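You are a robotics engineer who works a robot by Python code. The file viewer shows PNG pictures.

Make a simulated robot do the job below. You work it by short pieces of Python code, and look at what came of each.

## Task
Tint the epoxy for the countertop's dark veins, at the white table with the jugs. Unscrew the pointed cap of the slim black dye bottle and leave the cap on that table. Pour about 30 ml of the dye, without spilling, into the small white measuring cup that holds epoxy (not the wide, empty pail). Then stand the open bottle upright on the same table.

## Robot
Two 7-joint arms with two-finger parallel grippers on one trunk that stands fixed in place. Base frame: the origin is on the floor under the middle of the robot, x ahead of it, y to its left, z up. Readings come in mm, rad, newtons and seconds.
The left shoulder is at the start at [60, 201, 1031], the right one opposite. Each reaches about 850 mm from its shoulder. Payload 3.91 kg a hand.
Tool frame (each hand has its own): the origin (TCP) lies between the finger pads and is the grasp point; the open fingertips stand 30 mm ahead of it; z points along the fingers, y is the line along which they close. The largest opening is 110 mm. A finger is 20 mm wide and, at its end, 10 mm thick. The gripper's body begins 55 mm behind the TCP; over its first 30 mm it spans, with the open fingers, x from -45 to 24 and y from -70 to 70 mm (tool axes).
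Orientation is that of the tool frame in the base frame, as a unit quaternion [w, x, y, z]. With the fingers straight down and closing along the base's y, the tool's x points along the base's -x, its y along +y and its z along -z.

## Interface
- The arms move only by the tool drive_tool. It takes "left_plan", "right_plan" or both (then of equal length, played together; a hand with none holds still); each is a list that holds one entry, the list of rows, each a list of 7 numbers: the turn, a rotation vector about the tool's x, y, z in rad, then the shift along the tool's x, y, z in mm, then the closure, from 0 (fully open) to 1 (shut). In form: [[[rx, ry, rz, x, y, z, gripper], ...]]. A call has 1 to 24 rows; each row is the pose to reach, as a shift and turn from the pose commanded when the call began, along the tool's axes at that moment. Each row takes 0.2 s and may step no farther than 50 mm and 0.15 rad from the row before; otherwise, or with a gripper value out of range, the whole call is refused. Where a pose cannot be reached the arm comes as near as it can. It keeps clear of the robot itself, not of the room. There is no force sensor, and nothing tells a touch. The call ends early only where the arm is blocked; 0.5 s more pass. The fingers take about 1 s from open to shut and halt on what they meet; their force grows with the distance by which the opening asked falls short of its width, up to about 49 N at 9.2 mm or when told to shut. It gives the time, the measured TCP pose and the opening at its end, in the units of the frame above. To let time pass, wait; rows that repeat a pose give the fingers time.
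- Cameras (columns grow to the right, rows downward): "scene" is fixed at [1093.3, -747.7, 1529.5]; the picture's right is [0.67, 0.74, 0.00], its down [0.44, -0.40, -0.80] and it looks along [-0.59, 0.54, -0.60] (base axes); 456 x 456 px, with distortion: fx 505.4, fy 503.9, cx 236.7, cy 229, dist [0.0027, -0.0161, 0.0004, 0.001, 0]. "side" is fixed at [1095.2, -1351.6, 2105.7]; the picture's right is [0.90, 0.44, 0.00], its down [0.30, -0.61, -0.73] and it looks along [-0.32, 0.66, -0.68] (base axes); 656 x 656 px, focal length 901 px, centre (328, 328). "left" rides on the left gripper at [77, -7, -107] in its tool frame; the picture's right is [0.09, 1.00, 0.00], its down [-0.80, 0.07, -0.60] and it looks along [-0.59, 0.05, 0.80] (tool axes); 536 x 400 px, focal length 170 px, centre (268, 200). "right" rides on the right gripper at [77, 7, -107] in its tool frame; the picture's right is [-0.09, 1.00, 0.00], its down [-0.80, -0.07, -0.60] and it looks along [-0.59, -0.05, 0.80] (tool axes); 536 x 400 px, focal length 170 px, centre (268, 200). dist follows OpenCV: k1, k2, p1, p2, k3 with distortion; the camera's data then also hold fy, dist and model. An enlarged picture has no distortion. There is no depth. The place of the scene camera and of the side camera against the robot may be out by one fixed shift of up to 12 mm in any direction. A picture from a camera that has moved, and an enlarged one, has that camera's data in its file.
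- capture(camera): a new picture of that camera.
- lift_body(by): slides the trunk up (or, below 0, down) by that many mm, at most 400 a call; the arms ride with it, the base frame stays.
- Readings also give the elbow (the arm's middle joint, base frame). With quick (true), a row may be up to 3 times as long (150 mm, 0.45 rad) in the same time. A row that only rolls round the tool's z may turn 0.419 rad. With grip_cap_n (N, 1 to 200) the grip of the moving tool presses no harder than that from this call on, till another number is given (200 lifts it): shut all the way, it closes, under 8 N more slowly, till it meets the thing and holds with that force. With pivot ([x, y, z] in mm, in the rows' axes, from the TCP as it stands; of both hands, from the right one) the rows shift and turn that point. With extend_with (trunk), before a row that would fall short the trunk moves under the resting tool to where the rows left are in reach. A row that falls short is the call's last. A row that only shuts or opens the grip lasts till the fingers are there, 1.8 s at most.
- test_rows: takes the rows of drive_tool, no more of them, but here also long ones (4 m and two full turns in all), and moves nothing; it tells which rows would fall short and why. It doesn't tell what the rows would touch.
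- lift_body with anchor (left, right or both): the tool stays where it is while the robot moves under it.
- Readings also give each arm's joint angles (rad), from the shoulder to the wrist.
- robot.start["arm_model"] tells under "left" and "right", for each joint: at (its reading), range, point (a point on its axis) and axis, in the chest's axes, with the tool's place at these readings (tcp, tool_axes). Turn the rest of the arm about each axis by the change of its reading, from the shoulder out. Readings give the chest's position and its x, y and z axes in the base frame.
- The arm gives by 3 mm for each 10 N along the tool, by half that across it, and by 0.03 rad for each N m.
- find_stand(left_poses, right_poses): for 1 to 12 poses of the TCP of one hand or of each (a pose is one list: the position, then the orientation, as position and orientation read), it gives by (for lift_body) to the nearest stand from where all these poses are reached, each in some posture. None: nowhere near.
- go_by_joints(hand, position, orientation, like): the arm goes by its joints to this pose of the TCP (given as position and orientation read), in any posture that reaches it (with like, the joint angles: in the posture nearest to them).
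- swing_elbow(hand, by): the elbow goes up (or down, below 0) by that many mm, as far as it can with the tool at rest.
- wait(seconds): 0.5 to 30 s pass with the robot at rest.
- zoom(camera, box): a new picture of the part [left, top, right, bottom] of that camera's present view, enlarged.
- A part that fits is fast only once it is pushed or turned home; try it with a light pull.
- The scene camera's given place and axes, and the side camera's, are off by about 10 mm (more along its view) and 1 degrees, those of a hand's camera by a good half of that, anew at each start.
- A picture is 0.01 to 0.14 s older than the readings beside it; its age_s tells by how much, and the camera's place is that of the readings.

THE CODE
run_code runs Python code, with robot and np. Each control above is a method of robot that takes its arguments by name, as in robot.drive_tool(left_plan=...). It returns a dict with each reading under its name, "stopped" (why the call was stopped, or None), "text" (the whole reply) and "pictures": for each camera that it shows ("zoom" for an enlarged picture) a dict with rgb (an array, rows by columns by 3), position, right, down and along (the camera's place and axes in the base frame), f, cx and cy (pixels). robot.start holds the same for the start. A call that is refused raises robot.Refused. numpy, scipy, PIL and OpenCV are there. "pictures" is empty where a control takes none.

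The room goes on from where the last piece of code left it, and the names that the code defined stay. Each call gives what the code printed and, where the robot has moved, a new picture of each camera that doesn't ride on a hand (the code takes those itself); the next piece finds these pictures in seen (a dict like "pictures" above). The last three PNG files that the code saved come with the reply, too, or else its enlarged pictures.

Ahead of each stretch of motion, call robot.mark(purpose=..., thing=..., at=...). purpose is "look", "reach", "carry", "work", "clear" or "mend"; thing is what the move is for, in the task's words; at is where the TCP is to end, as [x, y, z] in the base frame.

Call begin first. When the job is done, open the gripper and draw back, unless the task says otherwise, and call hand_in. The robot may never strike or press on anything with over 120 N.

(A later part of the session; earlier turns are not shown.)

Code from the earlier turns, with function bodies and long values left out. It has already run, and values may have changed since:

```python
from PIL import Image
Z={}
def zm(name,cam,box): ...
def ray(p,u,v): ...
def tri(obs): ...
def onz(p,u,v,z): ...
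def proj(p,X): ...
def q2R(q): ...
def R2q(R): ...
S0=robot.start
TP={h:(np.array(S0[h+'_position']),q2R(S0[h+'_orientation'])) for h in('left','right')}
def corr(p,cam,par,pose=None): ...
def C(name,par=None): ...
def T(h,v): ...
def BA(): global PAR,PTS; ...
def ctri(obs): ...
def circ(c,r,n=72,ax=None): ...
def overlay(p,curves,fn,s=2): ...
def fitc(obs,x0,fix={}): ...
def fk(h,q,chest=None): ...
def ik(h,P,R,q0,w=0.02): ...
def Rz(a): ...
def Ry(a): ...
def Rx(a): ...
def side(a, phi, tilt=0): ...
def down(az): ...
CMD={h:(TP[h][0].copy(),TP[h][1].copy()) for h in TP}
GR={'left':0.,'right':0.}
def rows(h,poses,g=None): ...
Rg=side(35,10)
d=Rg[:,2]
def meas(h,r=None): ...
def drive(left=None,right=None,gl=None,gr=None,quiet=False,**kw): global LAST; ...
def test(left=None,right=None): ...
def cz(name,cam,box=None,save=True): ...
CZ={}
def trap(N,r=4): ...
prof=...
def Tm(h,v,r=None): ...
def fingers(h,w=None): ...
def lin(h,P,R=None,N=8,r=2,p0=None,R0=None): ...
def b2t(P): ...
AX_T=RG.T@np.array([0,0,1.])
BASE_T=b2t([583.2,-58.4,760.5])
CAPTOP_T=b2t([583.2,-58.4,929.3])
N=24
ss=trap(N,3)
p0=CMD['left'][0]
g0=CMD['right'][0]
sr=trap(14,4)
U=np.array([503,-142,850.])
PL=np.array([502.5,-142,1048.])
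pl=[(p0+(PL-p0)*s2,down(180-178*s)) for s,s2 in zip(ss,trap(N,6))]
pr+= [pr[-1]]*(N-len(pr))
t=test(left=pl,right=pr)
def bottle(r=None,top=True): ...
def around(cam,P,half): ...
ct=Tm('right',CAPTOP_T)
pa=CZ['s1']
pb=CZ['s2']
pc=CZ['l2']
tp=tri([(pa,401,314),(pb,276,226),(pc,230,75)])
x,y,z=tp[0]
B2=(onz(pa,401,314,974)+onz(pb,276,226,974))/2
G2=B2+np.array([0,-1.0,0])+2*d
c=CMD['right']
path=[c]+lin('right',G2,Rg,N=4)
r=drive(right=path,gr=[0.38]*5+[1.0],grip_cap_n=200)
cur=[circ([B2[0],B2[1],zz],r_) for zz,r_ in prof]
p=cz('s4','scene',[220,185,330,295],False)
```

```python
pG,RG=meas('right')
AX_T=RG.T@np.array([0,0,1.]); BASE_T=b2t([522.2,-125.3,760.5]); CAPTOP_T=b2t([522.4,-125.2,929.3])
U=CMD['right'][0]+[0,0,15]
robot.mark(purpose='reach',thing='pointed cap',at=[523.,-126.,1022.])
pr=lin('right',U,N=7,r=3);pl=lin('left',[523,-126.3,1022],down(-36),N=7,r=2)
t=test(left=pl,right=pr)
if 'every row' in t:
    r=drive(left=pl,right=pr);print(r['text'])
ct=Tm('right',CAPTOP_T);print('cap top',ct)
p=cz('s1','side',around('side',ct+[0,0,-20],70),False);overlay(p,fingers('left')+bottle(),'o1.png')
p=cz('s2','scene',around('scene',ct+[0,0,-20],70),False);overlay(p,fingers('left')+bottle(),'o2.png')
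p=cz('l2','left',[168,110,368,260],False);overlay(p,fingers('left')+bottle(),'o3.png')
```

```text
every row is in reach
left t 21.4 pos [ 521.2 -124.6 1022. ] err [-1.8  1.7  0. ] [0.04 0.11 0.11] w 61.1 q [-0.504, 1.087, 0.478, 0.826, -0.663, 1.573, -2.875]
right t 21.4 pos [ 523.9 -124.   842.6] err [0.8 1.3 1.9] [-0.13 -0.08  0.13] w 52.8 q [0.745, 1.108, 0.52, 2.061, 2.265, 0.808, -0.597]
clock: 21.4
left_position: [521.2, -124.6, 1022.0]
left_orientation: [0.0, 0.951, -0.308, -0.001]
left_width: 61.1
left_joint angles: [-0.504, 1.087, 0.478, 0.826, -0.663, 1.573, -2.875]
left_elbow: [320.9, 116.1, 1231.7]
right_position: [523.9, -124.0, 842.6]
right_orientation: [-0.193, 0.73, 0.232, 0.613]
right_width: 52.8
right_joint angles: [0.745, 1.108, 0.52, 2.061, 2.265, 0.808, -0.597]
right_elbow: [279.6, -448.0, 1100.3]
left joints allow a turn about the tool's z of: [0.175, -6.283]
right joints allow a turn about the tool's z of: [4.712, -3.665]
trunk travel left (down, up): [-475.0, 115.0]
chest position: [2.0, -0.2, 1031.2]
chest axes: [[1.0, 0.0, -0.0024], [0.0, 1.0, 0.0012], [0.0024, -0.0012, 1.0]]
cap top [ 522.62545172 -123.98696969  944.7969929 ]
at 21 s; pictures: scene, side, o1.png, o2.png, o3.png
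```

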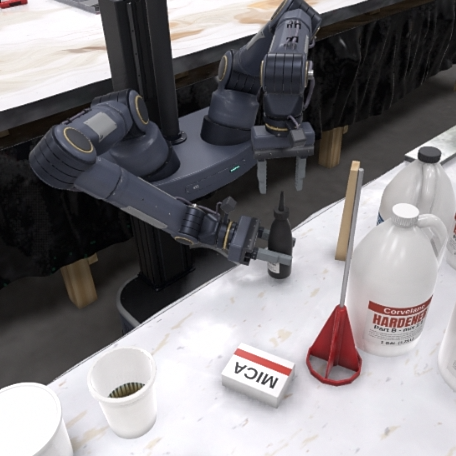

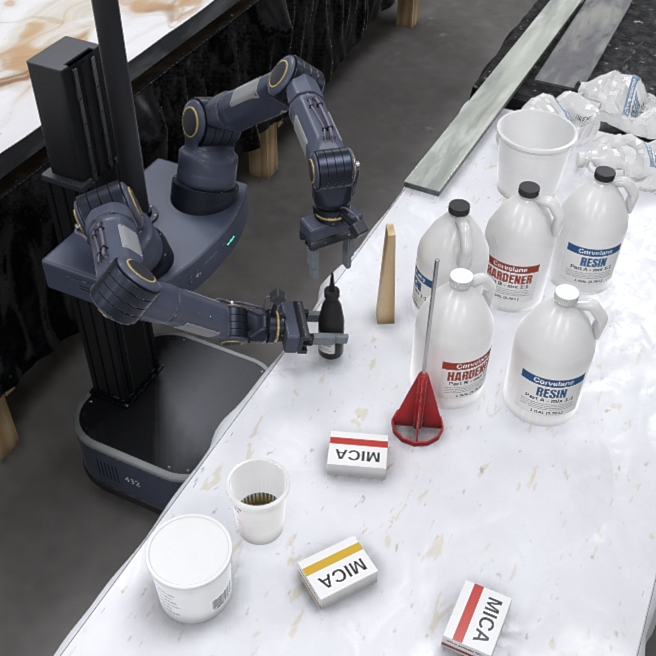

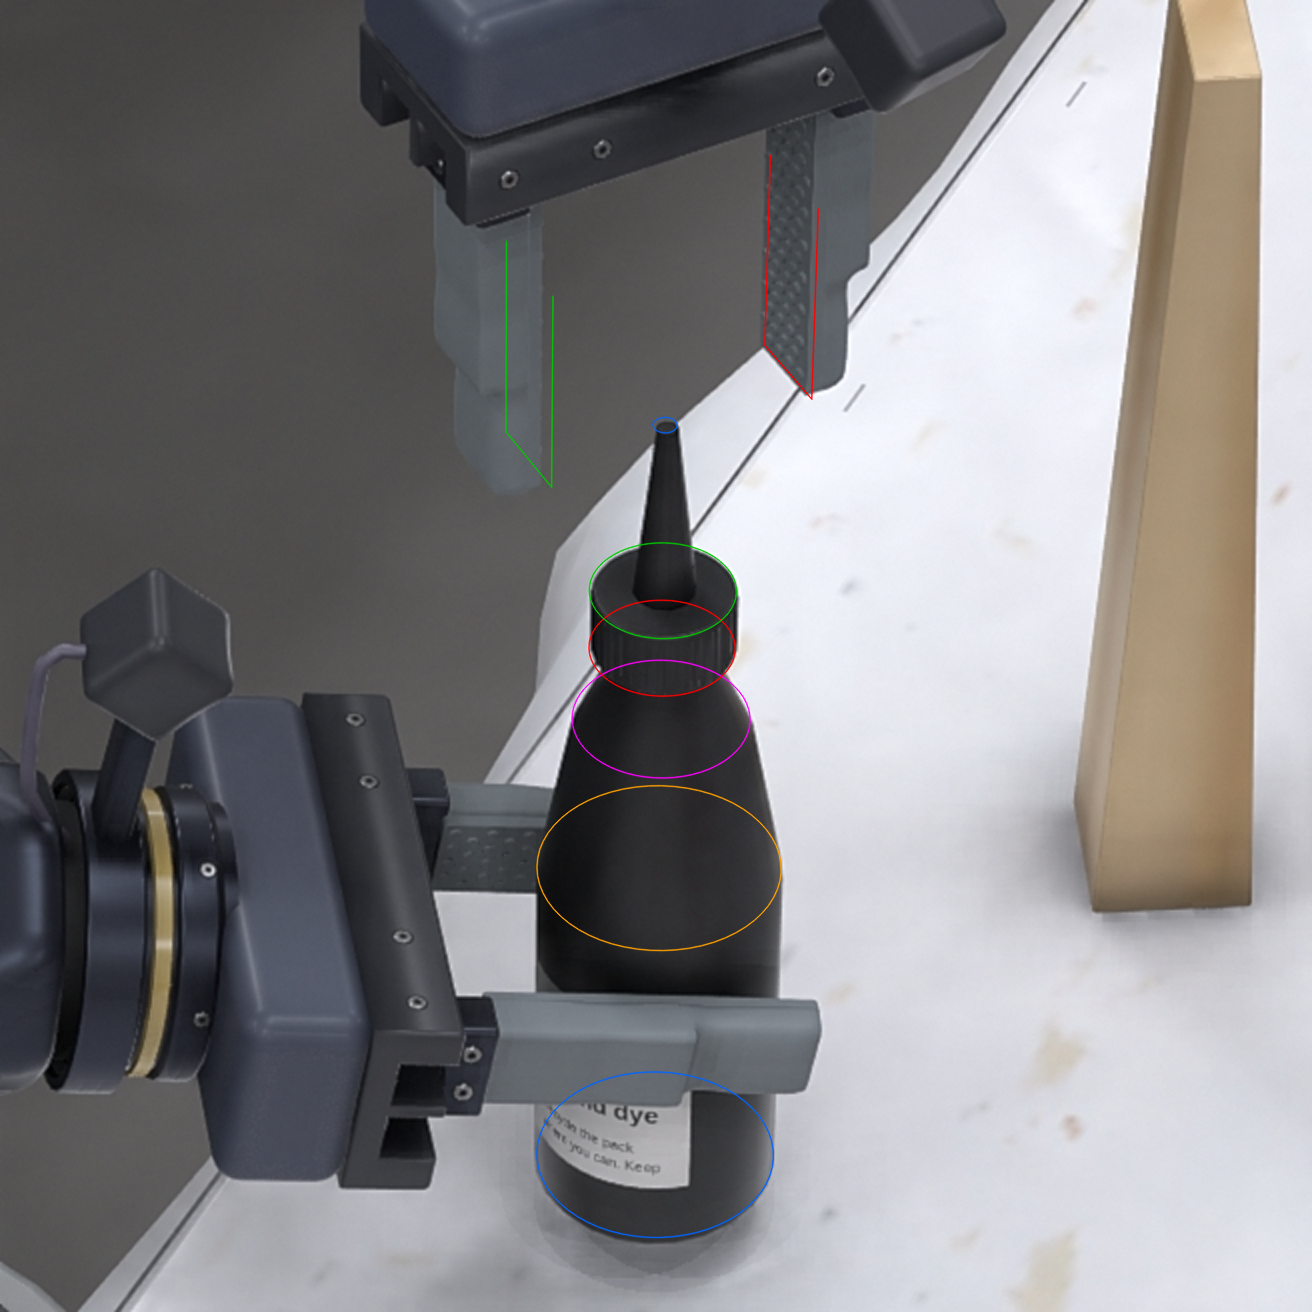

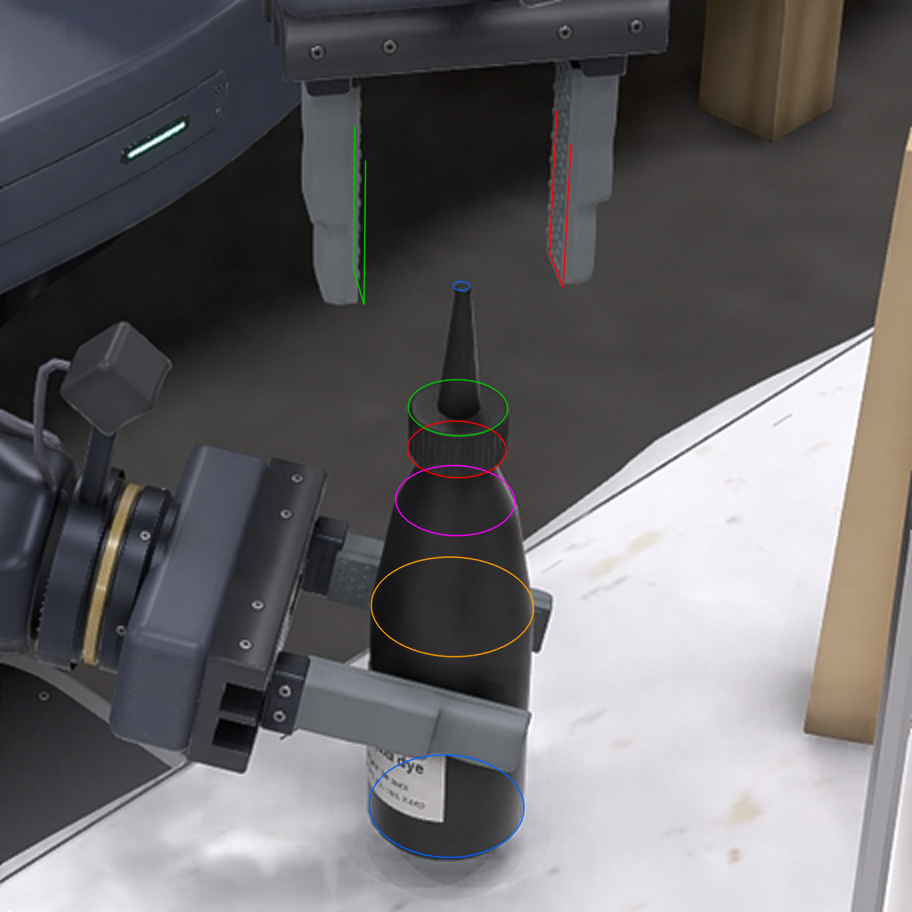

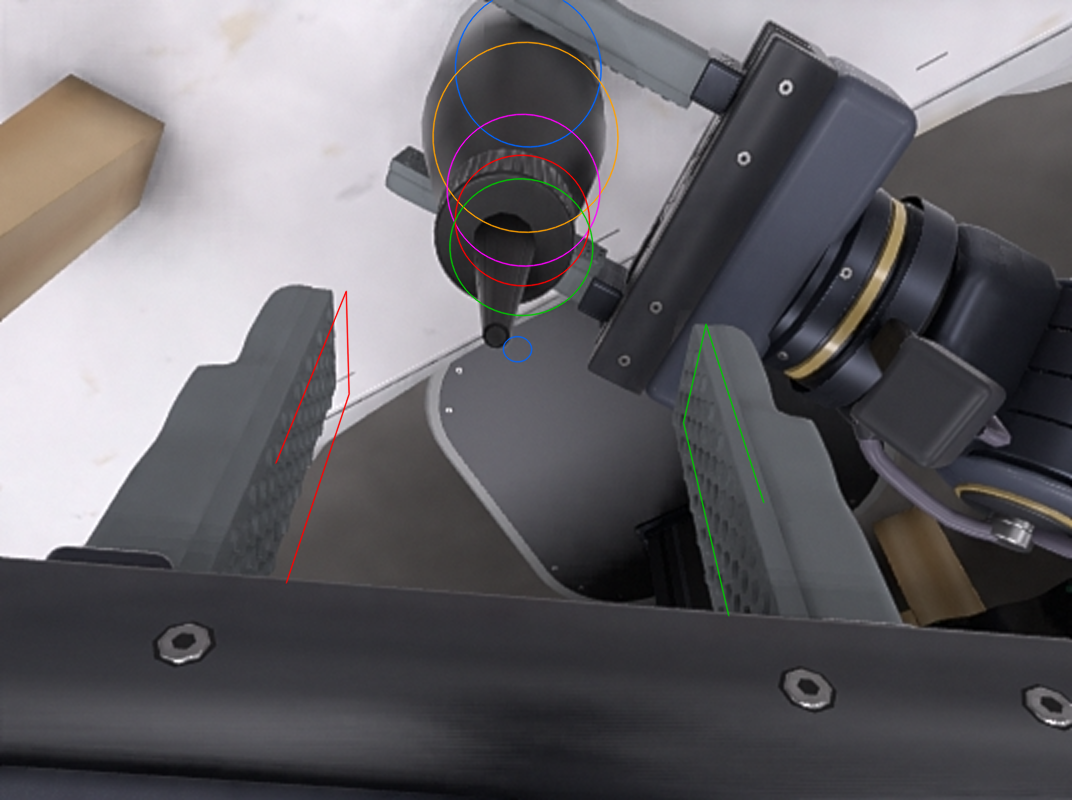

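```python
r0=robot.capture(camera='left');print(r0.keys());pc=r0['pictures']['left']
pL,RL=meas('left');print('cam in tool (by last reading)',RL.T@(pc['position']-pL),' at start',TP['left'][1].T@(Z['left_b']['position']-TP['left'][0]))
tipw=ct+[0,0,45]
p=cz('s1','side',around('side',tipw,30),False);Image.fromarray(p['rgb']).resize((1312,1312),Image.BICUBIC).point(lambda v:int(255*(v/255)**0.6)).save('o1.png')
p=cz('s2','scene',around('scene',tipw,32),False);Image.fromarray(p['rgb']).resize((912,912),Image.BICUBIC).point(lambda v:int(255*(v/255)**0.6)).save('o2.png')
p=cz('l2','left',[208,125,328,215],False);Image.fromarray(p['rgb']).resize((1072,800),Image.BICUBIC).point(lambda v:int(255*(v/255)**0.6)).save('o3.png')
```

```text
dict_keys(['stopped', 'text', 'taken', 'pictures'])
cam in tool (by last reading) [  76.5554471    -7.46369896 -107.45053149]  at start [  76.51585777   -5.18414223 -107.85776828]
at 21 s; pictures: o1.png, o2.png, o3.png
```

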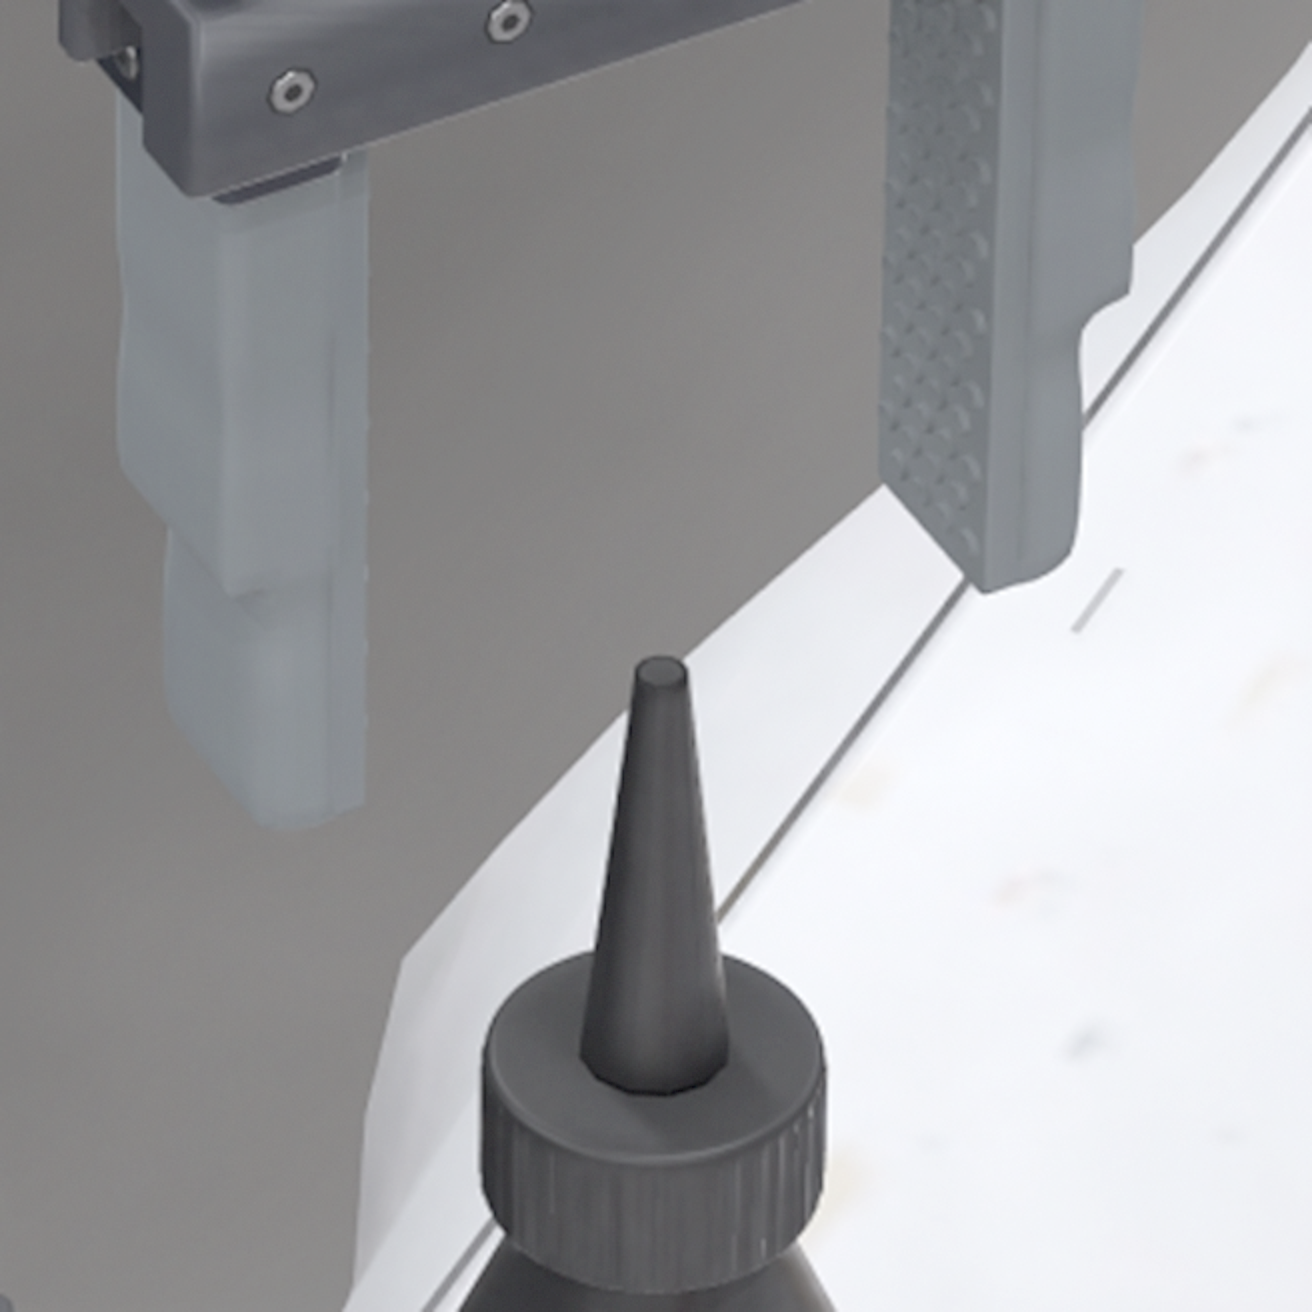

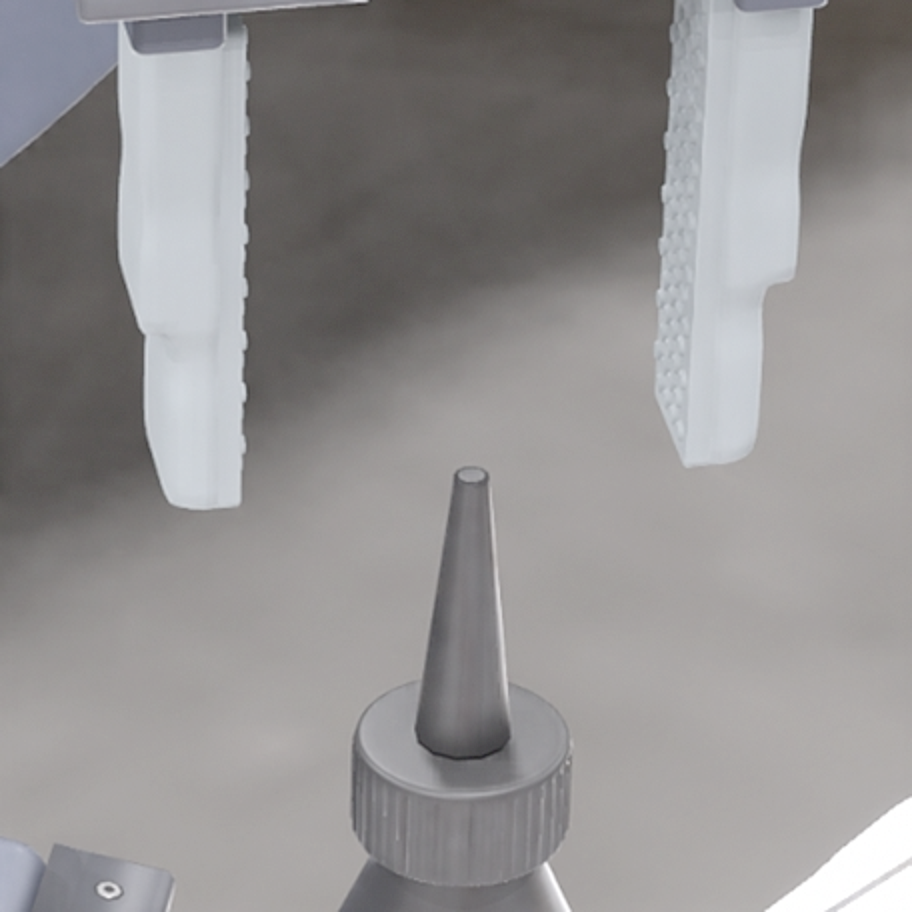

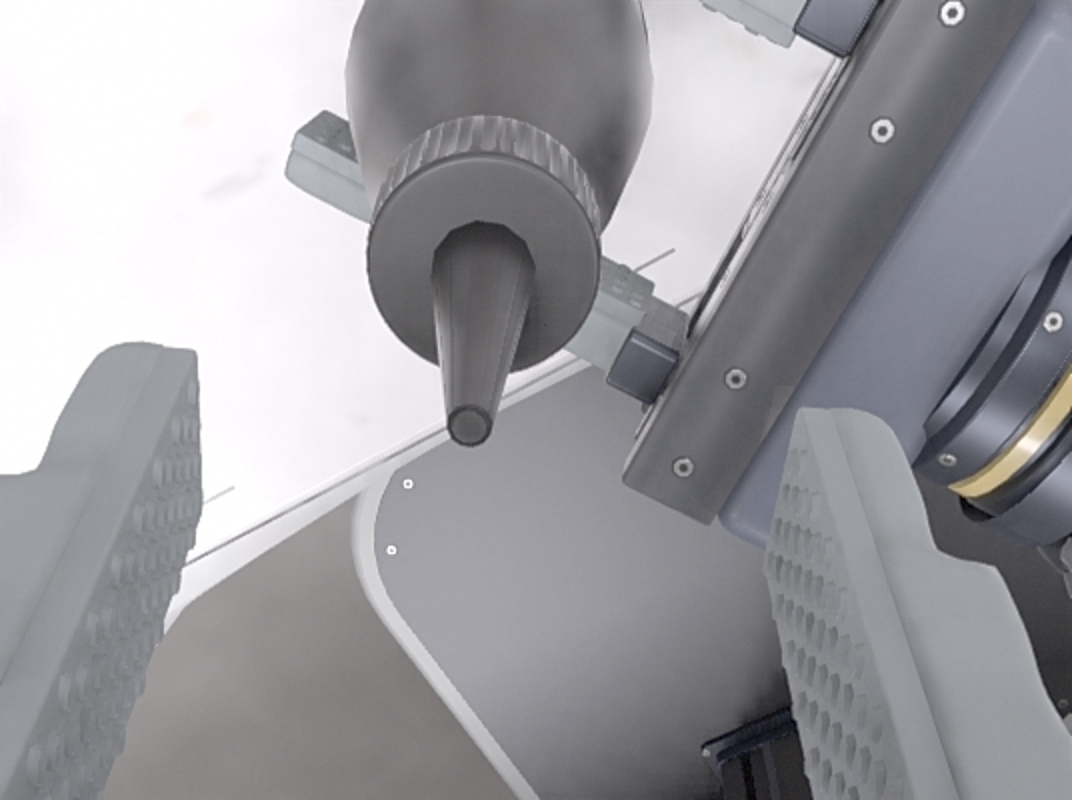

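```python
a,b,c=CZ['s1'],CZ['s2'],CZ['l2']
F=tri([(a,623.5/2,643.5/2),(b,451/2,448/2),(c,490/2,466/2)]);Tp=tri([(a,661/2,671/2),(b,471/2,475/2),(c,469/2,425/2)])
Ct=tri([(a,654/2,1053/2),(b,463/2,738/2),(c,484/2,266/2)])
print(F,Tp,Ct,Tp[0]-F[0],Ct[0]-F[0],CMD['left'][0])
```

```text
(array([ 519.3, -122.5,  989.7]), [0.8, 1.4, 2.1]) (array([ 523.3, -122.4,  987.4]), [1.1, 1.4, 2.4]) (array([ 523.6, -122.9,  943.2]), [1.1, 1.2, 2.3]) [ 4.   0.1 -2.3] [  4.3  -0.4 -46.5] [ 523.  -126.3 1022. ]
at 21 s; pictures: none, as the robot has not moved
```

```python
pL0=meas('left')[0].copy();want=pL0+np.array([4.0,-0.2,-61])
PC=CMD['left'][0]+np.array([3.6,0.2,-61])
robot.mark(purpose='reach',thing='pointed cap',at=[float(x) for x in PC])
r=drive(left=lin('left',PC,down(-36),N=6,r=2),gl=0.56)
print('want',want,'right',r['right_position'],r['right_width'])
p=cz('s1','side',around('side',ct,30),False);Image.fromarray(p['rgb']).resize((1312,1312),Image.BICUBIC).point(lambda v:int(255*(v/255)**0.6)).save('o1.png')
p=cz('s2','scene',around('scene',ct,32),False);Image.fromarray(p['rgb']).resize((912,912),Image.BICUBIC).point(lambda v:int(255*(v/255)**0.6)).save('o2.png')
p=cz('l2','left',[208,145,328,235],False);Image.fromarray(p['rgb']).resize((1072,800),Image.BICUBIC).point(lambda v:int(255*(v/255)**0.6)).save('o3.png')
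```

```text
left t 23.1 pos [ 525.9 -125.3  963. ] err [-0.7  0.8  2. ] [0.14 0.07 0.11] w 47.9 q [-0.463, 1.14, 0.459, 0.918, -0.684, 1.436, -2.848]
want [ 525.2 -124.8  961. ] right [524.0, -124.1, 842.4] 52.8
at 23 s; pictures: scene, side, o1.png, o2.png, o3.png
```

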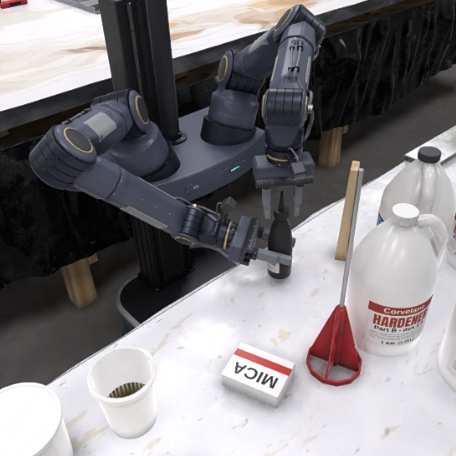

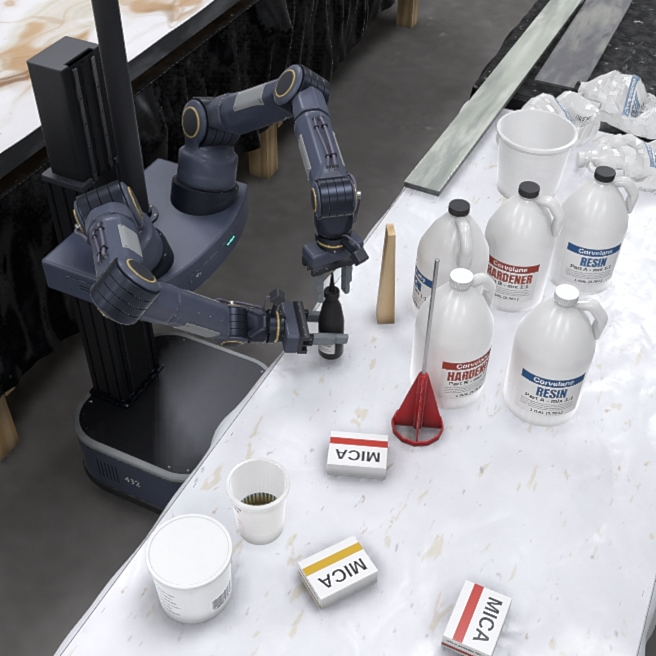

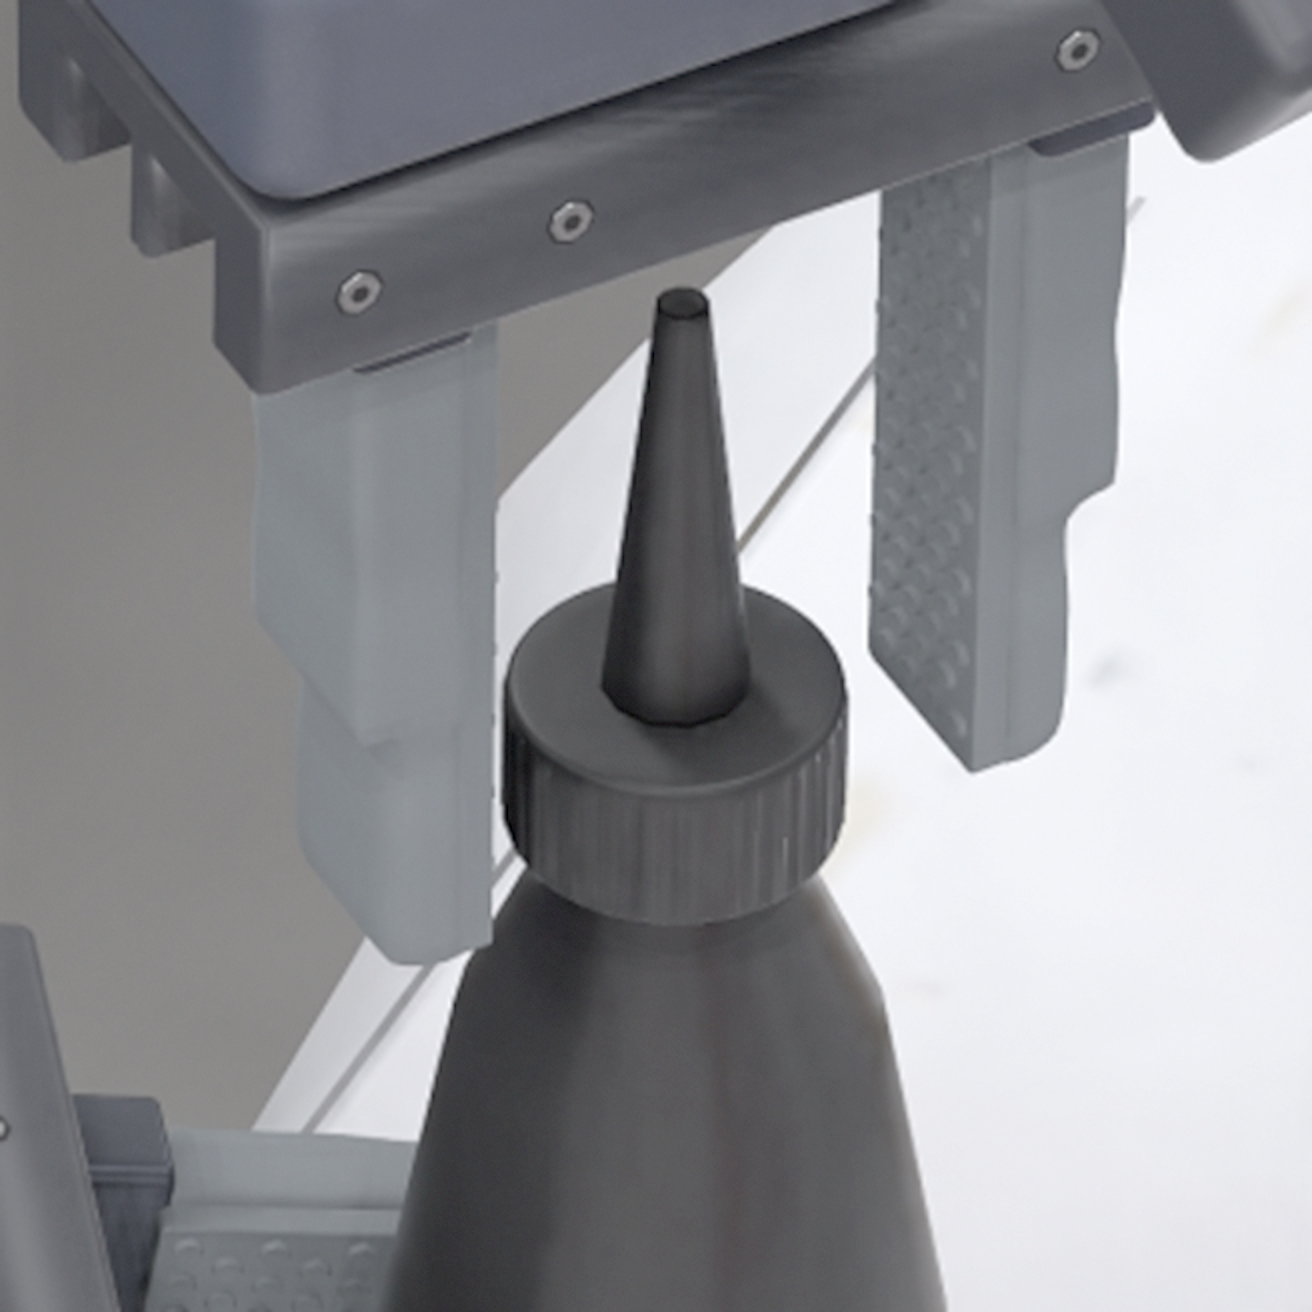

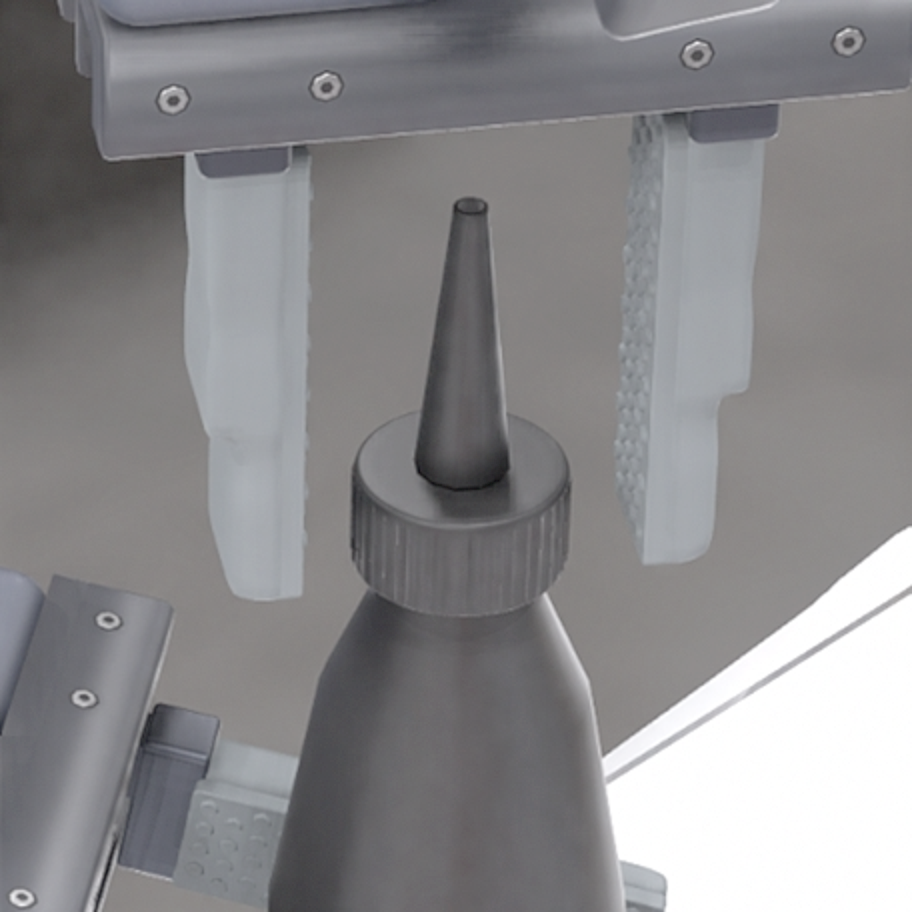

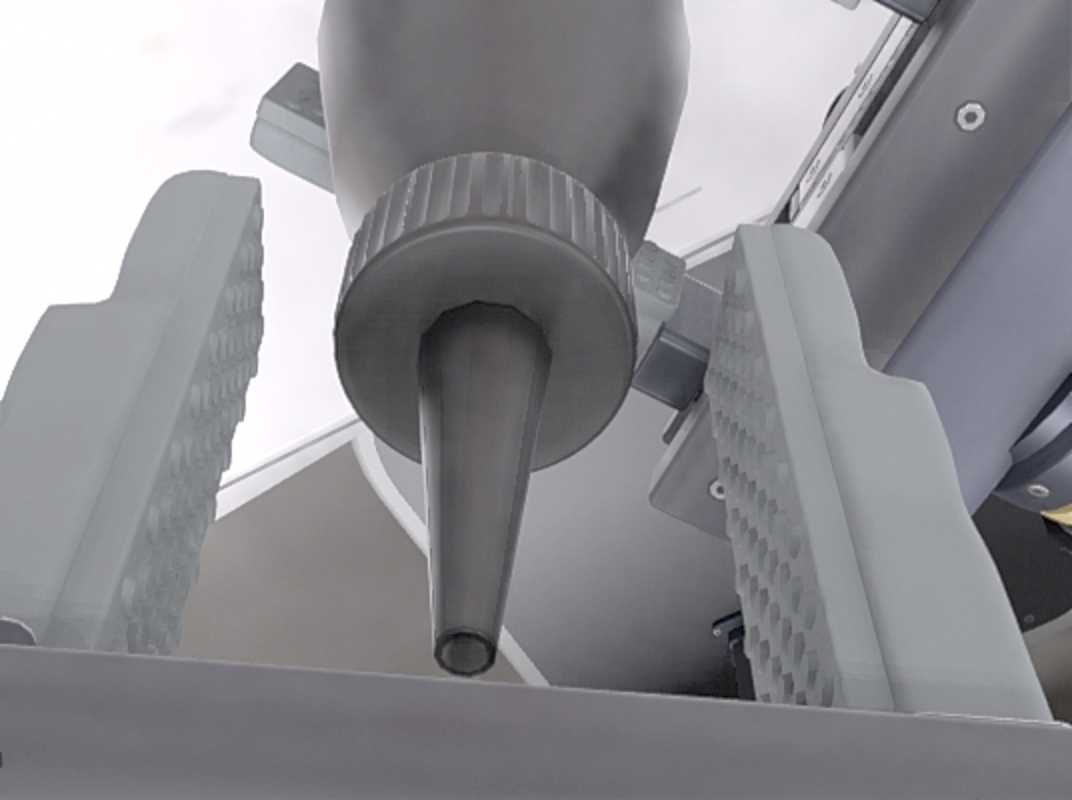

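```python
robot.mark(purpose='work',thing='pointed cap',at=[float(x) for x in PC+[0,0,3]])
r=drive(left=[CMD['left']],gl=1.0,grip_cap_n=200)
def shots(P=None,lbox=[208,145,328,235],half=45):
    P=ct+[0,0,-25] if P is None else P
    p=cz('s1','side',around('side',P,half),False);A=Image.fromarray(p['rgb']).resize((800,800),Image.BICUBIC).point(lambda v:int(255*(v/255)**0.7))
    p=cz('s2','scene',around('scene',P,half),False);Bm=Image.fromarray(p['rgb']).resize((800,800),Image.BICUBIC).point(lambda v:int(255*(v/255)**0.7))
    im=Image.new('RGB',(1600,800));im.paste(A,(0,0));im.paste(Bm,(800,0));im.save('o1.png')
    p=cz('l2','left',lbox,False);A=Image.fromarray(p['rgb']).resize((804,600),Image.BICUBIC).point(lambda v:int(255*(v/255)**0.7))
    p=cz('r2','right',[168,0,368,150],False);Bm=Image.fromarray(p['rgb']).resize((804,600),Image.BICUBIC).point(lambda v:int(255*(v/255)**0.7))
    im=Image.new('RGB',(1608,600));im.paste(A,(0,0));im.paste(Bm,(804,0));im.save('o2.png')
shots();Image.open('o2.png').save('o0.png')
if 25<r['left_width']<34:
    path=[(PC+[0,0,1.5*s],down(-36+160*s)) for s in trap(22,3)]
    r=drive(left=path);print(r['text'])
    shots()
```

```text
left t 24.3 pos [ 525.6 -125.   962.9] err [-1.   1.1  1.9] [ 0.11 -0.04  0.11] w 30.0 q [-0.461, 1.138, 0.459, 0.925, -0.684, 1.431, -2.847]
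left t 29.2 pos [ 524.4 -124.8  962.9] err [-2.2  1.3  0.4] [0.52 0.24 0.46] w 30.0 q [-0.668, 1.1, -0.035, 0.916, -0.257, 1.354, -0.237]
clock: 29.2
left_position: [524.4, -124.8, 962.9]
left_orientation: [-0.004, 0.466, 0.885, 0.003]
left_width: 30.0
left_joint angles: [-0.668, 1.1, -0.035, 0.916, -0.257, 1.354, -0.237]
left_elbow: [294.1, 77.6, 1241.6]
right_position: [526.1, -126.0, 842.1]
right_orientation: [-0.195, 0.733, 0.224, 0.612]
right_width: 52.8
right_joint angles: [0.747, 1.112, 0.522, 2.063, 2.276, 0.813, -0.592]
right_elbow: [282.5, -447.0, 1098.9]
left joints allow a turn about the tool's z of: [2.967, -3.665]
trunk travel left (down, up): [-475.0, 115.0]
chest position: [2.0, -0.4, 1031.1]
chest axes: [[1.0, 0.0, -0.0024], [0.0, 1.0, 0.0014], [0.0024, -0.0014, 1.0]]
at 29 s; pictures: scene, side, o0.png, o1.png, o2.png
```

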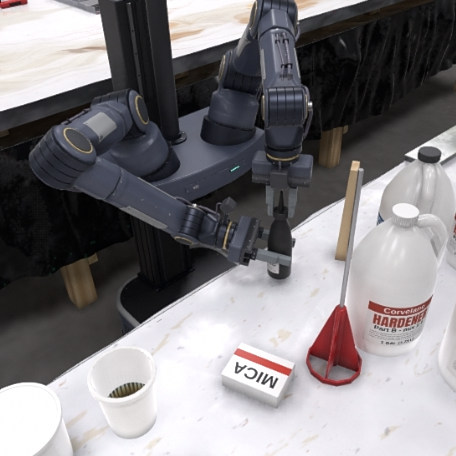

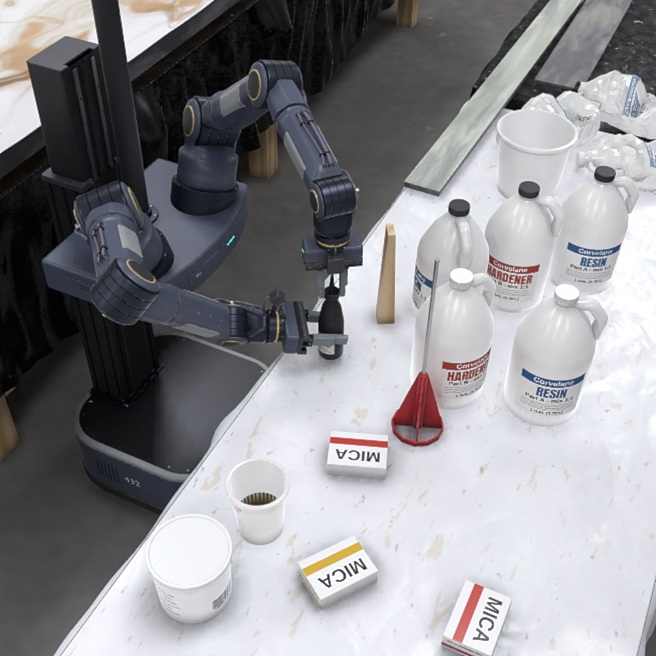

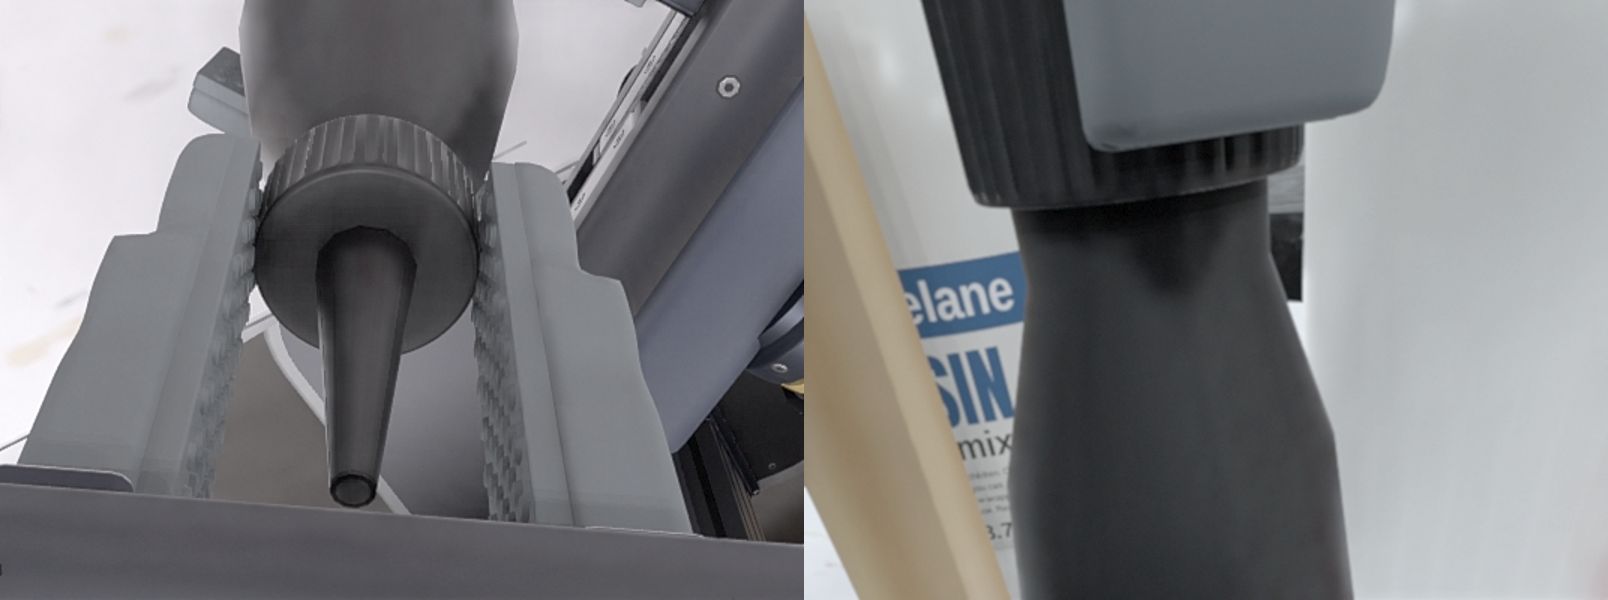

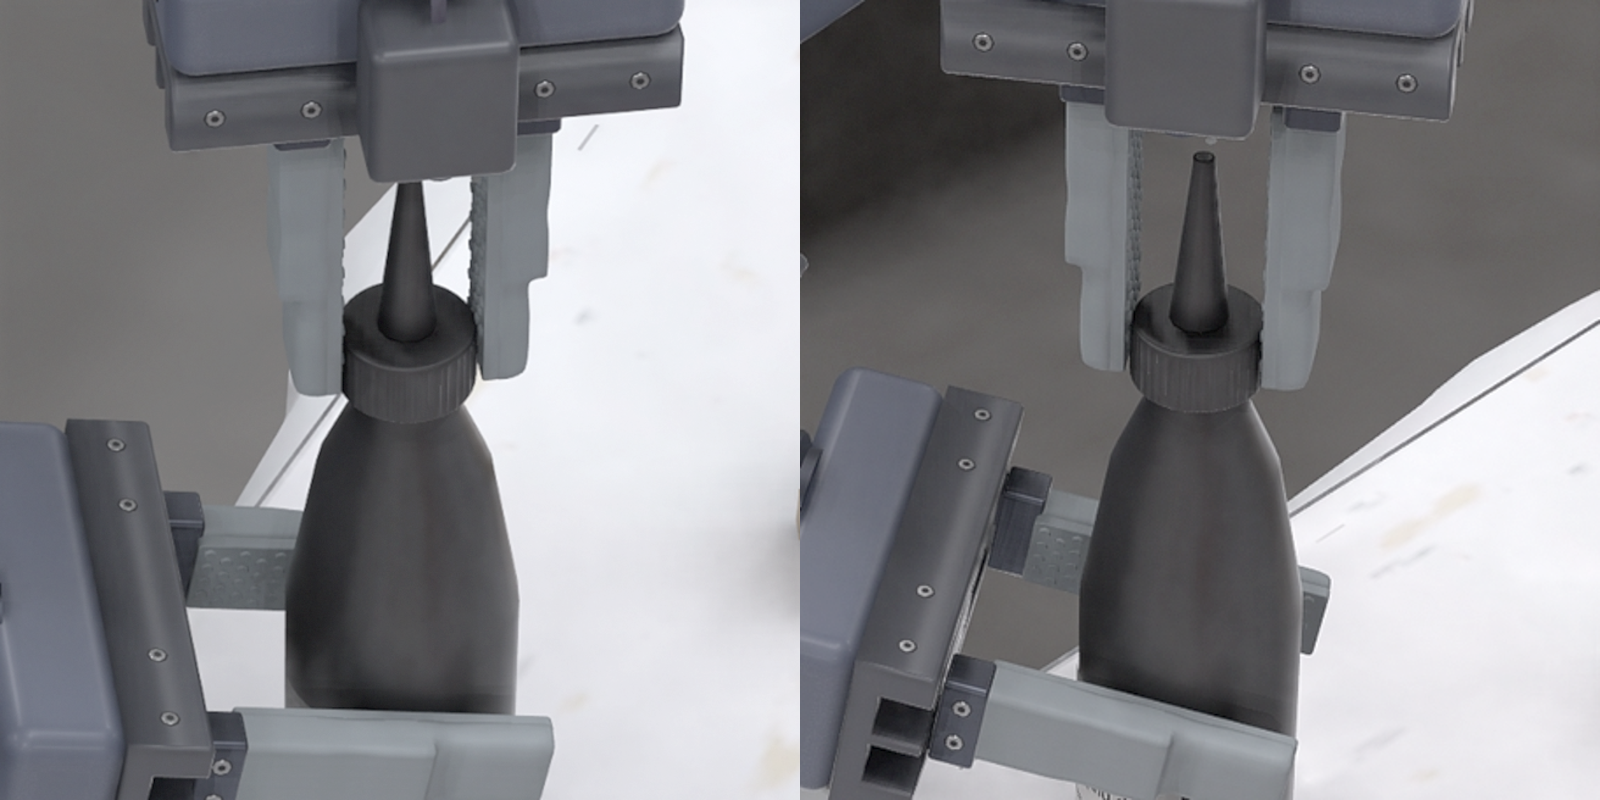

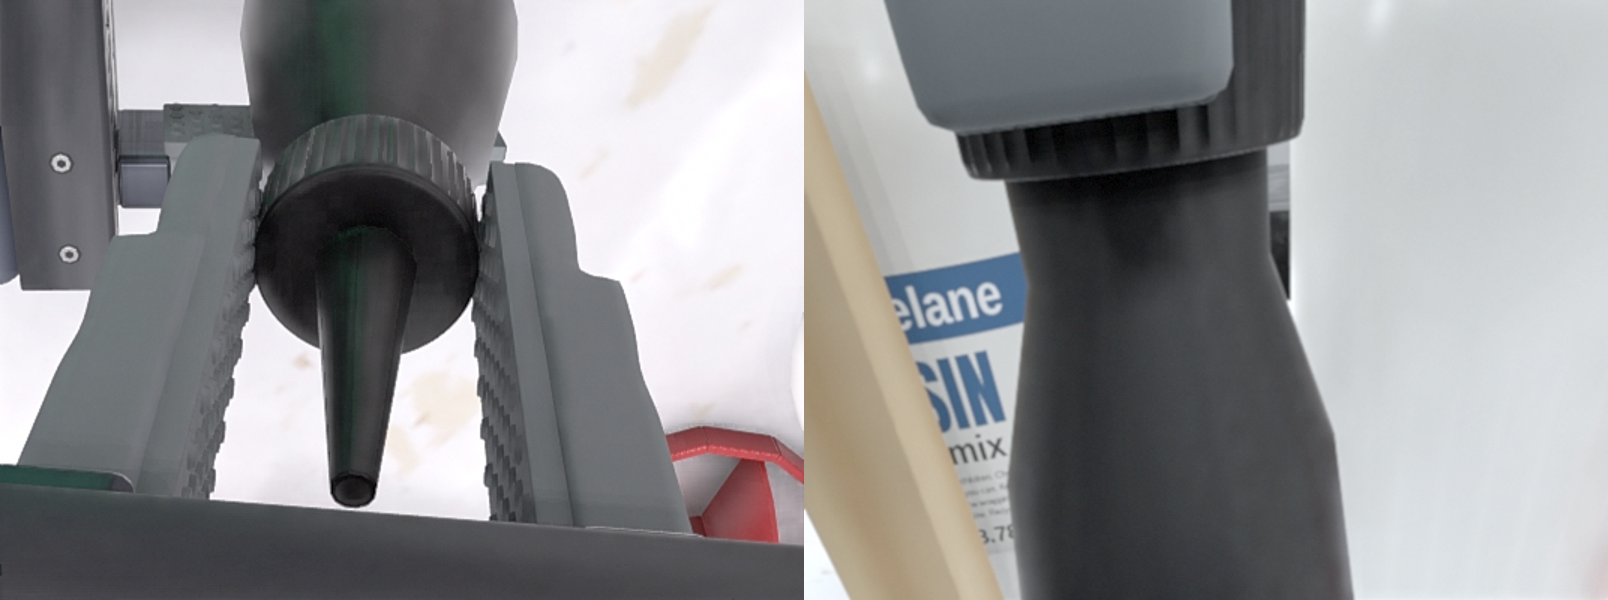

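```python
c0=CMD['left'][0].copy()
path=[(c0+np.array([-1.8,1.3,0])*min(1,3*s)+[0,0,3.8*s],down(124+178*s)) for s in trap(24,3)]
t=test(left=path)
if 'every row' in t:
    r=drive(left=path);print(r['text'])
    shots()
```

```text
every row is in reach
left t 34.6 pos [ 525.1 -123.   967.4] err [0.3 1.8 1.1] [-0.1   0.06 -0.15] w 30.0 q [-0.902, 1.162, -0.623, 0.92, 0.279, 1.356, 2.606]
clock: 34.6
left_position: [525.1, -123.0, 967.4]
left_orientation: [0.001, 0.874, -0.486, 0.0]
left_width: 30.0
left_joint angles: [-0.902, 1.162, -0.623, 0.92, 0.279, 1.356, 2.606]
left_elbow: [252.8, 17.8, 1238.8]
right_position: [523.7, -123.6, 841.7]
right_orientation: [-0.196, 0.729, 0.231, 0.613]
right_width: 52.8
right_joint angles: [0.747, 1.114, 0.52, 2.059, 2.262, 0.812, -0.593]
right_elbow: [283.5, -447.9, 1099.3]
left joints allow a turn about the tool's z of: [6.109, -0.524]
trunk travel left (down, up): [-475.0, 115.0]
chest position: [1.9, -0.4, 1031.2]
chest axes: [[1.0, 0.0, -0.0023], [0.0, 1.0, 0.0014], [0.0023, -0.0014, 1.0]]
at 35 s; pictures: scene, side, o1.png, o2.png
```

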